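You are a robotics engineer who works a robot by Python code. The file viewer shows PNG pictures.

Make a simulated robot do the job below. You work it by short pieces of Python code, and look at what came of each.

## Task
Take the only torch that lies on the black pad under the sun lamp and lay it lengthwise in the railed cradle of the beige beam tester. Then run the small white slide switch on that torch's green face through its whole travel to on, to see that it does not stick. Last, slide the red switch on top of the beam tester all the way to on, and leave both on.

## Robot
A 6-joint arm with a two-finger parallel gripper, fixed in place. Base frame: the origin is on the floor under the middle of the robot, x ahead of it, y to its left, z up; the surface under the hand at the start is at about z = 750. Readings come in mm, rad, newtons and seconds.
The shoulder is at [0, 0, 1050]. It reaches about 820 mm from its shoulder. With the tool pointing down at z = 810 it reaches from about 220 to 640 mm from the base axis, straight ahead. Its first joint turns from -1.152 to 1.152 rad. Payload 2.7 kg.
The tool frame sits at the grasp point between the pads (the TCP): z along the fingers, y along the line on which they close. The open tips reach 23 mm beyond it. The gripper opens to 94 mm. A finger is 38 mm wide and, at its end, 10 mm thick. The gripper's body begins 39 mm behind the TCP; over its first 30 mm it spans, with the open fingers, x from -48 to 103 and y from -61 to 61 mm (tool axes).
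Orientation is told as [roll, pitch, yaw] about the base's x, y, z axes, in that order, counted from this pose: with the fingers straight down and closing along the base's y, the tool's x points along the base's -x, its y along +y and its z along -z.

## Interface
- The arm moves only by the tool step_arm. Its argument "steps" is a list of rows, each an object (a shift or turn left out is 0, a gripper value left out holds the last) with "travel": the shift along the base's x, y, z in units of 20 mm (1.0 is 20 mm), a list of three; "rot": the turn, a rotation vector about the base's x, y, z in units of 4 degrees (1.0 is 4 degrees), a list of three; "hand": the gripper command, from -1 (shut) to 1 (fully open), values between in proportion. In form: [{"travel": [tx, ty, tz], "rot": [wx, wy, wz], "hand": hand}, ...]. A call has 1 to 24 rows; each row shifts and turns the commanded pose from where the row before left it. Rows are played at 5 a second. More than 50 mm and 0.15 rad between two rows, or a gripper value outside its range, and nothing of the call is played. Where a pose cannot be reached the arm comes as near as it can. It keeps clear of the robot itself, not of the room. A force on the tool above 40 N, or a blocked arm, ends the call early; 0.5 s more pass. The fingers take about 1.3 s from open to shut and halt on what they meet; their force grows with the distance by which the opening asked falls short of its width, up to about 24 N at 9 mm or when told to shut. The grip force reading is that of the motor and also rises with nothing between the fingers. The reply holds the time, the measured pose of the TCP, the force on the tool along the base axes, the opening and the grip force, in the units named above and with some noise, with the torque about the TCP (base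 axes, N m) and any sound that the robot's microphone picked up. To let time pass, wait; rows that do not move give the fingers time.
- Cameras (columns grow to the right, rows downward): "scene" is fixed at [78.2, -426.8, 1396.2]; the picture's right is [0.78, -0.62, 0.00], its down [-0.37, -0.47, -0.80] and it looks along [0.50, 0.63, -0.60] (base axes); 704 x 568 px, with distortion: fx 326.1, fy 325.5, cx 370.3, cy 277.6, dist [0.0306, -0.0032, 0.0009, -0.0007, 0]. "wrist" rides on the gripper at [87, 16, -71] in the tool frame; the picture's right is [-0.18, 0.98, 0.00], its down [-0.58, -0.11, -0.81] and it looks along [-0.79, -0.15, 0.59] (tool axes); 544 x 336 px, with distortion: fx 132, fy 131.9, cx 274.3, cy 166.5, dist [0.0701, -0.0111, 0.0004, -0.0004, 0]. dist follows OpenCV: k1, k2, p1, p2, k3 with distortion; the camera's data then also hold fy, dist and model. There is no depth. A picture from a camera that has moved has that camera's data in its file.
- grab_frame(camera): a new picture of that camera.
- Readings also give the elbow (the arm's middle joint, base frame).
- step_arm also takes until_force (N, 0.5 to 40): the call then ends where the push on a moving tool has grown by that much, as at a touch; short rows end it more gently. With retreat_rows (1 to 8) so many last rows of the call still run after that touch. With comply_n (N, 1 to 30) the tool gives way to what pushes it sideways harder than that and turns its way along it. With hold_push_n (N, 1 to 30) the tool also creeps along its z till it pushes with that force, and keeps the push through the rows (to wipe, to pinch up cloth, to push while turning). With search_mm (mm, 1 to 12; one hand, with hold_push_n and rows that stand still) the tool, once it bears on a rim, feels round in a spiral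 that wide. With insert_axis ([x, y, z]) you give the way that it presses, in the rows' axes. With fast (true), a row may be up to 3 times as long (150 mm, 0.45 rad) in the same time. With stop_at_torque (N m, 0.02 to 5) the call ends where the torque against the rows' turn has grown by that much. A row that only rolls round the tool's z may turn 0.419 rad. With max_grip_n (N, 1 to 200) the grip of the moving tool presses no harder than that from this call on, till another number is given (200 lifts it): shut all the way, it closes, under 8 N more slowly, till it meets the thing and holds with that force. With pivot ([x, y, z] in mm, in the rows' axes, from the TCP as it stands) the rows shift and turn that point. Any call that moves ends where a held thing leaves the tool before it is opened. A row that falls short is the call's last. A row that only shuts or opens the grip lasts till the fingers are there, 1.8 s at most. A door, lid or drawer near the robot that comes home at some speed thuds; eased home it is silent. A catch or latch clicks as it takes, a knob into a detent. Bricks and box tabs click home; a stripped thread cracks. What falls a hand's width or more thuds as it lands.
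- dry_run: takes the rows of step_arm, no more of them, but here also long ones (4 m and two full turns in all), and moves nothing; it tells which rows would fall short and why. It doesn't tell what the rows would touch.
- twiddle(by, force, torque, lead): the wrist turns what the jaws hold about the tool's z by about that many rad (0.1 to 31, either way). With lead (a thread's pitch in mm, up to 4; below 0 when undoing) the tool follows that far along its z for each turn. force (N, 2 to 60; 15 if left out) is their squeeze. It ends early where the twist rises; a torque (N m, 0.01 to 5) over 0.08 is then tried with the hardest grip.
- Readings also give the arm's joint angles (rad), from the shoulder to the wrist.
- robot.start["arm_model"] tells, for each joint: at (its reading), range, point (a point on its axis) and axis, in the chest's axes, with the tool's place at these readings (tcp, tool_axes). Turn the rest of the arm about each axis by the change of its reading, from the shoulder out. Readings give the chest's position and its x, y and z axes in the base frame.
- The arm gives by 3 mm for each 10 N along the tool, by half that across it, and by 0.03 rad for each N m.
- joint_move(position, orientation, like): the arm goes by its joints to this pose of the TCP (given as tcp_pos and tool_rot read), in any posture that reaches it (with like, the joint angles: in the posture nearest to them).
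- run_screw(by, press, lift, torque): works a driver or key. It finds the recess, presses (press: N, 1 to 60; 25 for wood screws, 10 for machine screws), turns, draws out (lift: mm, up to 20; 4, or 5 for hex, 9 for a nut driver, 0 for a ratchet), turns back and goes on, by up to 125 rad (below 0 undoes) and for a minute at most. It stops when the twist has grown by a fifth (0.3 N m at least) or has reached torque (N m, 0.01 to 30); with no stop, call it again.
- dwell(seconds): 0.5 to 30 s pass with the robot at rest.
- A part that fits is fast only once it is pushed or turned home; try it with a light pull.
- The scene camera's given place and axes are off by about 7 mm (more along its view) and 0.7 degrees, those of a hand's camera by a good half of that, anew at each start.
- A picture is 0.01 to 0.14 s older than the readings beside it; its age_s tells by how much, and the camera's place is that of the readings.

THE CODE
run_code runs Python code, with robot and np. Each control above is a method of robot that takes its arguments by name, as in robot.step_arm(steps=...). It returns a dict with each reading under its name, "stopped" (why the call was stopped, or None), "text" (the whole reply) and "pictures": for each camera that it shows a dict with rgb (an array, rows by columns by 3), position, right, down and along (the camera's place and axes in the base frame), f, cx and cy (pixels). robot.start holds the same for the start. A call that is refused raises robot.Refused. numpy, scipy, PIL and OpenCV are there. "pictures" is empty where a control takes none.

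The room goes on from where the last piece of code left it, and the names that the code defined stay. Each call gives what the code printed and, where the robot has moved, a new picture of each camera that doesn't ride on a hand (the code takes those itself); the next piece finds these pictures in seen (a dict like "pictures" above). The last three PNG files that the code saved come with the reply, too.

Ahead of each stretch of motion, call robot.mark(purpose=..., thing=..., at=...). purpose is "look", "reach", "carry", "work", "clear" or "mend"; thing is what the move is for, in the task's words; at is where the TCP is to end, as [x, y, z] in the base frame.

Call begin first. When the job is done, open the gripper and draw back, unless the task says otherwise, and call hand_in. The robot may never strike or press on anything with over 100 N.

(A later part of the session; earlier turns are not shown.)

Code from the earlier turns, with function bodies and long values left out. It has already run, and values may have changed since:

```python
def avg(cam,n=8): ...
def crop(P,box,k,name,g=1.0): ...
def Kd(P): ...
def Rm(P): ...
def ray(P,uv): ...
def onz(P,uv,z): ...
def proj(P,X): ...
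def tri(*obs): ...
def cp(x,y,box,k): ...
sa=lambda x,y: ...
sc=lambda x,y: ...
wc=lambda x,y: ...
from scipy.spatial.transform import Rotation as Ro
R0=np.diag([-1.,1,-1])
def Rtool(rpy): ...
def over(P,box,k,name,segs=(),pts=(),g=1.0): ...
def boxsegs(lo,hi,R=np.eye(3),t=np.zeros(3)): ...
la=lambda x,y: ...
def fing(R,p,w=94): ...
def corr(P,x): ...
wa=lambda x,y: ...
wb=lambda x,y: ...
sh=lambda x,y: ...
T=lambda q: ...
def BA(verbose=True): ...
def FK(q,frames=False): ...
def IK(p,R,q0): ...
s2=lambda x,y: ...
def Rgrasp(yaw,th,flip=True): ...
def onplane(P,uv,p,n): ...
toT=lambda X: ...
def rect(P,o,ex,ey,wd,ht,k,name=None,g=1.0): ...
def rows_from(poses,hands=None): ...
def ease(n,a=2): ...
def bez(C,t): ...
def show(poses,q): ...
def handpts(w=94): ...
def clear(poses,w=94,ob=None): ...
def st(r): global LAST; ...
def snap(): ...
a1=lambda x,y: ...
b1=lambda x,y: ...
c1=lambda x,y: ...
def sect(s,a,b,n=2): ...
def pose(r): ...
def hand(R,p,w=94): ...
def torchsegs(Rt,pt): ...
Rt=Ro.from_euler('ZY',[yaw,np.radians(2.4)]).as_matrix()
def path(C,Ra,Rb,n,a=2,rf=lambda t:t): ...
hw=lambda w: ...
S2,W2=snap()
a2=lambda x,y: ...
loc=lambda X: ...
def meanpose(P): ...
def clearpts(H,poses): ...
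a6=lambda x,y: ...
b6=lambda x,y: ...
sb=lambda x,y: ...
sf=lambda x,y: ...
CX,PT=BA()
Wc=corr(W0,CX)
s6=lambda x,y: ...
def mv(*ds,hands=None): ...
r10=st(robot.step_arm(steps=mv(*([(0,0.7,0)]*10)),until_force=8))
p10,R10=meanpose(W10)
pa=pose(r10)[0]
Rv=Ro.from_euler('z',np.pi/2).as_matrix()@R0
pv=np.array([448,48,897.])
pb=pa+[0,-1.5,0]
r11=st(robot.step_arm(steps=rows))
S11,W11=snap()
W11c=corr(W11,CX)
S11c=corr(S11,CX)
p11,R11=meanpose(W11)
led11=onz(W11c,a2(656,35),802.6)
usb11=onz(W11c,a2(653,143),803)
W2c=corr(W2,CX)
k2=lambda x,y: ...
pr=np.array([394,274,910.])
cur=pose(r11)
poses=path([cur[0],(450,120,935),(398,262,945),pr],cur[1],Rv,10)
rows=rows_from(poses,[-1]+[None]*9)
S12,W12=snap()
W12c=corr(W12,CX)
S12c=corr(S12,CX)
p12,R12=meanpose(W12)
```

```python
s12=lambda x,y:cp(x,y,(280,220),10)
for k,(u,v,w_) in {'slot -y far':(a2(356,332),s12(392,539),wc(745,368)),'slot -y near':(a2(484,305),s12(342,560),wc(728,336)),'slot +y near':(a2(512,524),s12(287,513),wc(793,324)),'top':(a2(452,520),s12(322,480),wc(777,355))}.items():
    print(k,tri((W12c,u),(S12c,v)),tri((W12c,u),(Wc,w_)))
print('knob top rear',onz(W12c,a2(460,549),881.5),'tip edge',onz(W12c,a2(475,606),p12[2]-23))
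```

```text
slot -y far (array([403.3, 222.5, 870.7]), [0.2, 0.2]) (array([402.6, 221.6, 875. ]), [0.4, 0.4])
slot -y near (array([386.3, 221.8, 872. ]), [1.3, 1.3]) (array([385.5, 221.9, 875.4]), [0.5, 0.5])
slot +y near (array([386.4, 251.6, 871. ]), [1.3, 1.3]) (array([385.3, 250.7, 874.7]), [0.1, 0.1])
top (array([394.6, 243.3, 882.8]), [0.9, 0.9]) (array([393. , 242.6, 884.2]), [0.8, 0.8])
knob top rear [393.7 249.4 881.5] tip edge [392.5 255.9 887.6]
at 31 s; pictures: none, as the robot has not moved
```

```python
robot.mark(purpose='work',thing='red switch on top of the beam tester',at=[394.5,253,899.5])
r13=st(robot.step_arm(steps=mv((0.3,0,-4),(0.3,-0.5,-4.5),(0,-1.5,-3),(0,-2.5,0),*([(0,-2,0)]*6+[(0,-1.3,0)]*2+[(0,-0.9,0)]*9)),until_force=9))
S13,W13=snap(); W13c=corr(W13,CX); S13c=corr(S13,CX); p13,R13=meanpose(W13); print(p13)
over(W13c,(180,0,380,200),5,'a.png',g=1.0)
over(S13c,(280,220,370,320),10,'c.png',g=0.8)
rect(W13c,(430,285,871),(0,-1,0),(-1,0,0),95,70,10,'b.png')
```

```text
clock: 35.7
tcp_pos: [394.4, 253.5, 898.3]
tool_rot: [0.003, -0.003, 1.57]
contact_force: [-0.8, 0.5, -0.2]
ft_torque: [-0.03, 0.0, -0.02]
gripper_width: 0.2
finger_force: 18.1
joint angles: [-0.674, 0.681, 0.0, 1.688, 0.007, 0.773, -0.902]
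elbow: [177.4, 139.1, 1281.8]
joints allow a turn about the tool's z of: [3.84, -2.094]
chest position: [-0.2, -0.5, 1050.2]
chest axes: [[1.0, 0.0, 0.0], [0.0, 1.0, 0.0], [0.0, 0.0, 1.0]]
heard: click
stopped in row 19: the force on the tool changed by as much as was asked; the commanded pose now lies on the row's line, as far along as the tool got
[394.4 252.5 898.3]
at 36 s; pictures: scene, a.png, c.png, b.png
```

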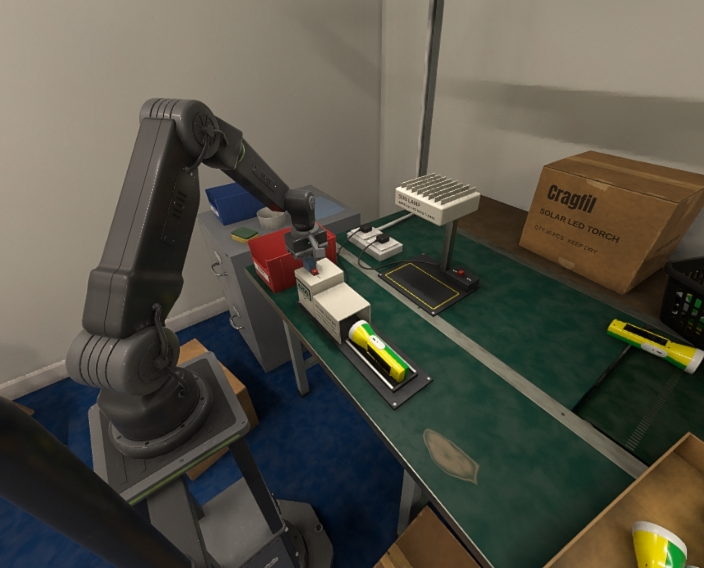

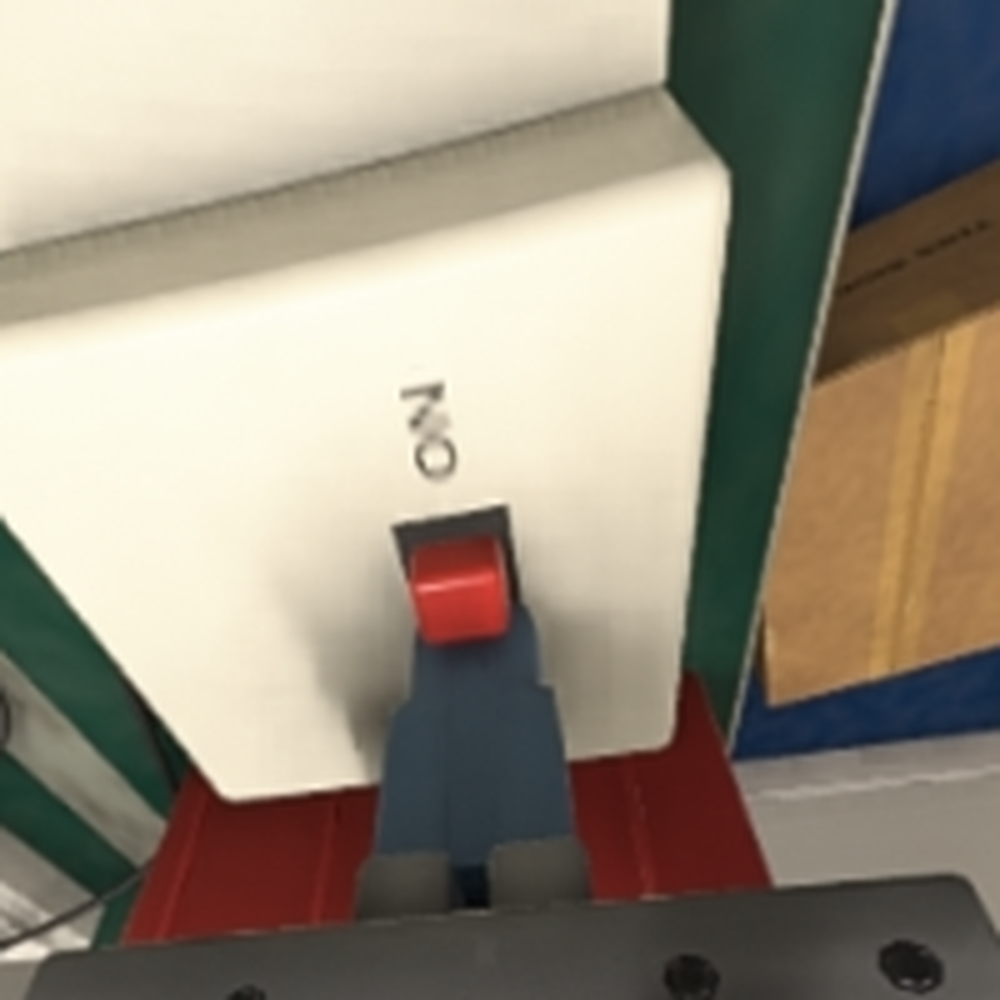

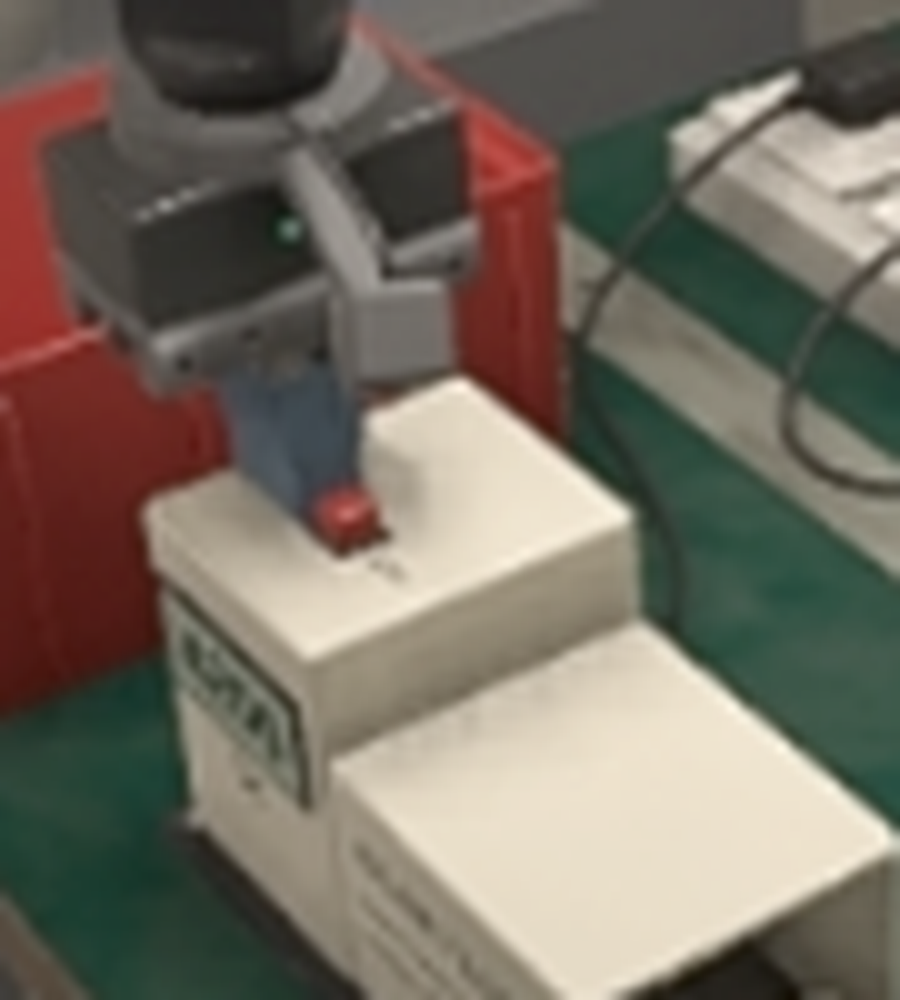

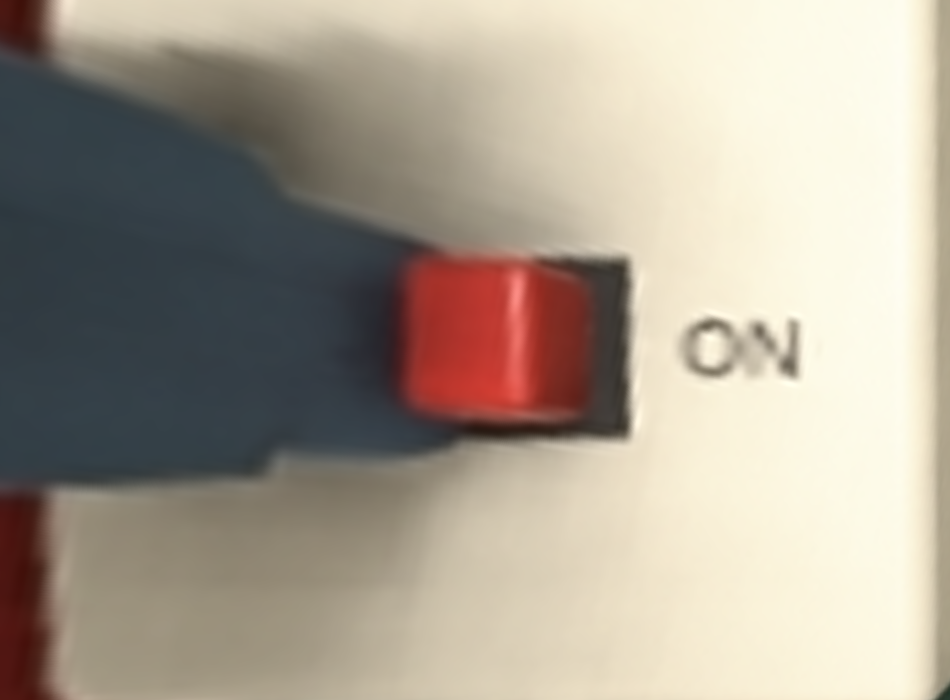

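```python
cur=pose(r13); pe=cur[0]+[-15,35,115]
poses=path([cur[0],cur[0]+[0,18,35],pe],cur[1],cur[1],7)
rows=rows_from(poses,[None,None,1]+[None]*4); print(robot.dry_run(steps=rows)['text'])
robot.mark(purpose='clear',thing='beam tester',at=pe.tolist())
r14=st(robot.step_arm(steps=rows))
S14,W14=snap(); W14c=corr(W14,CX); S14c=corr(S14,CX)
over(W14c,(180,0,380,200),5,'a.png',g=1.0)
over(S14c,(280,240,490,420),5,'c.png',g=0.8)
rect(S14c,(361,280,872),(0,-1,0),(0,0,-1),90,70,7,'b.png')
```

```text
every row is in reach
clock: 37.5
tcp_pos: [378.3, 287.2, 1014.9]
tool_rot: [0.003, 0.004, 1.571]
contact_force: [1.6, 0.5, 0.1]
ft_torque: [0.02, 0.01, 0.0]
gripper_width: 94.3
finger_force: 0.1
joint angles: [-0.752, 0.508, 0.0, 1.567, 0.0, 1.07, -0.819]
elbow: [131.5, 120.4, 1314.8]
joints allow a turn about the tool's z of: [3.84, -2.094]
chest position: [-0.2, -0.5, 1050.2]
chest axes: [[1.0, 0.0, 0.0], [0.0, 1.0, 0.0], [0.0, 0.0, 1.0]]
at 37 s; pictures: scene, a.png, c.png, b.png
```

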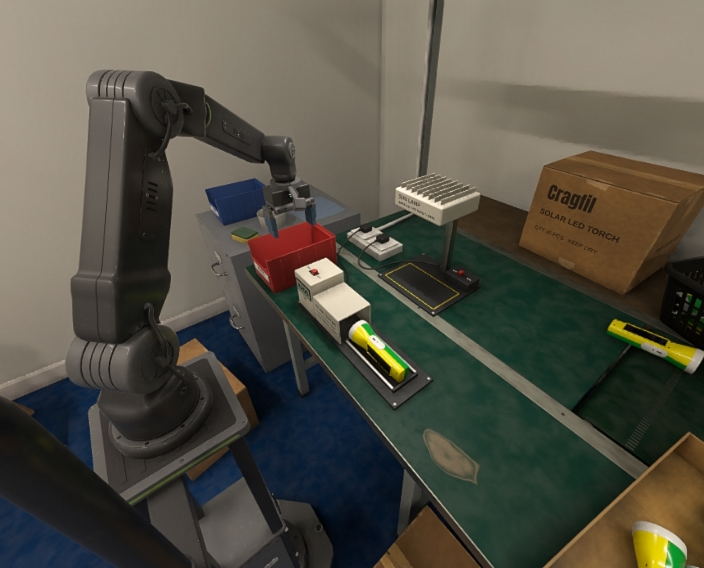

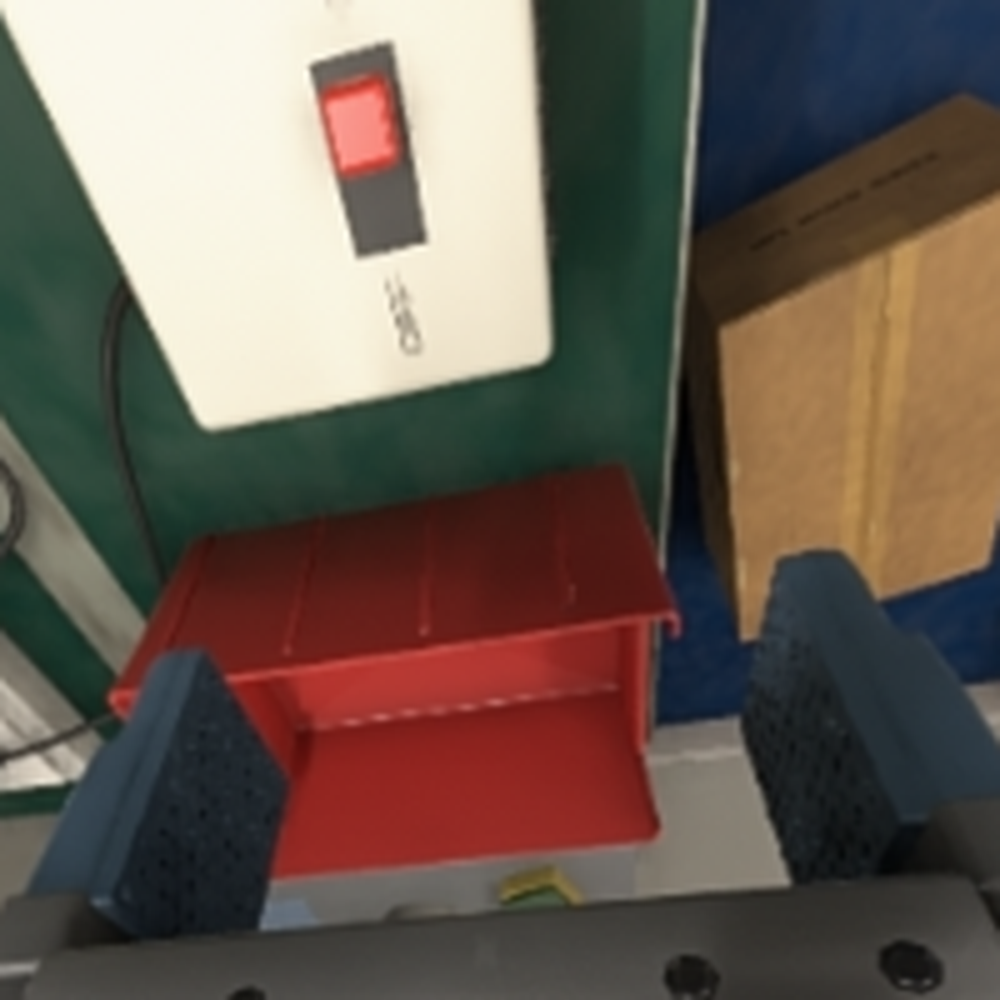

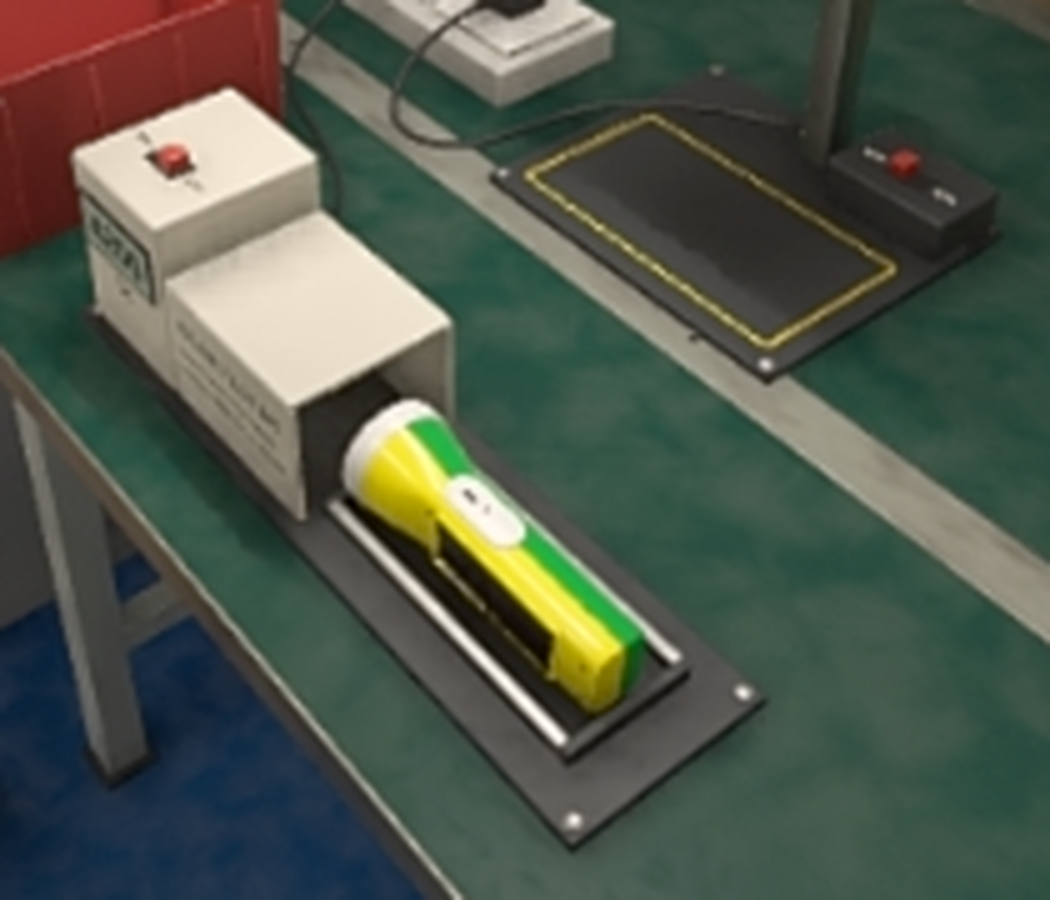

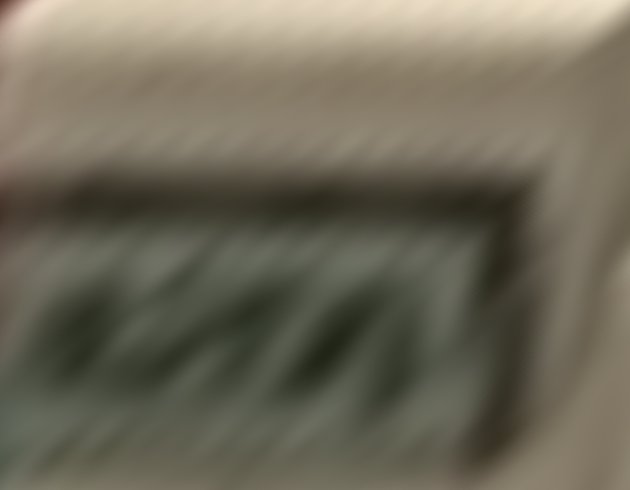

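```python
for nm,P,top,e1,e2 in (('before',W12c,a2(452,517),a2(420,318),a2(512,524)),('after',W14c,a2(362,131),a2(351,54),a2(392,250))):
    for zt in (881,883):
        a_=onz(P,e1,871.3)[1];b_=onz(P,e2,871.3)[1];print(nm,zt,'slot',round(a_,1),round(b_,1),'knob from the middle',round(onz(P,top,zt)[1]-(a_+b_)/2,1))
```

```text
before 881 slot 222.5 252.5 knob from the middle 6.9
before 883 slot 222.5 252.5 knob from the middle 5.8
after 881 slot 221.5 251.2 knob from the middle -5.8
after 883 slot 221.5 251.2 knob from the middle -6.0
at 37 s; pictures: none, as the robot has not moved
```

Request:
hand_in()

```text
Handed in.
```

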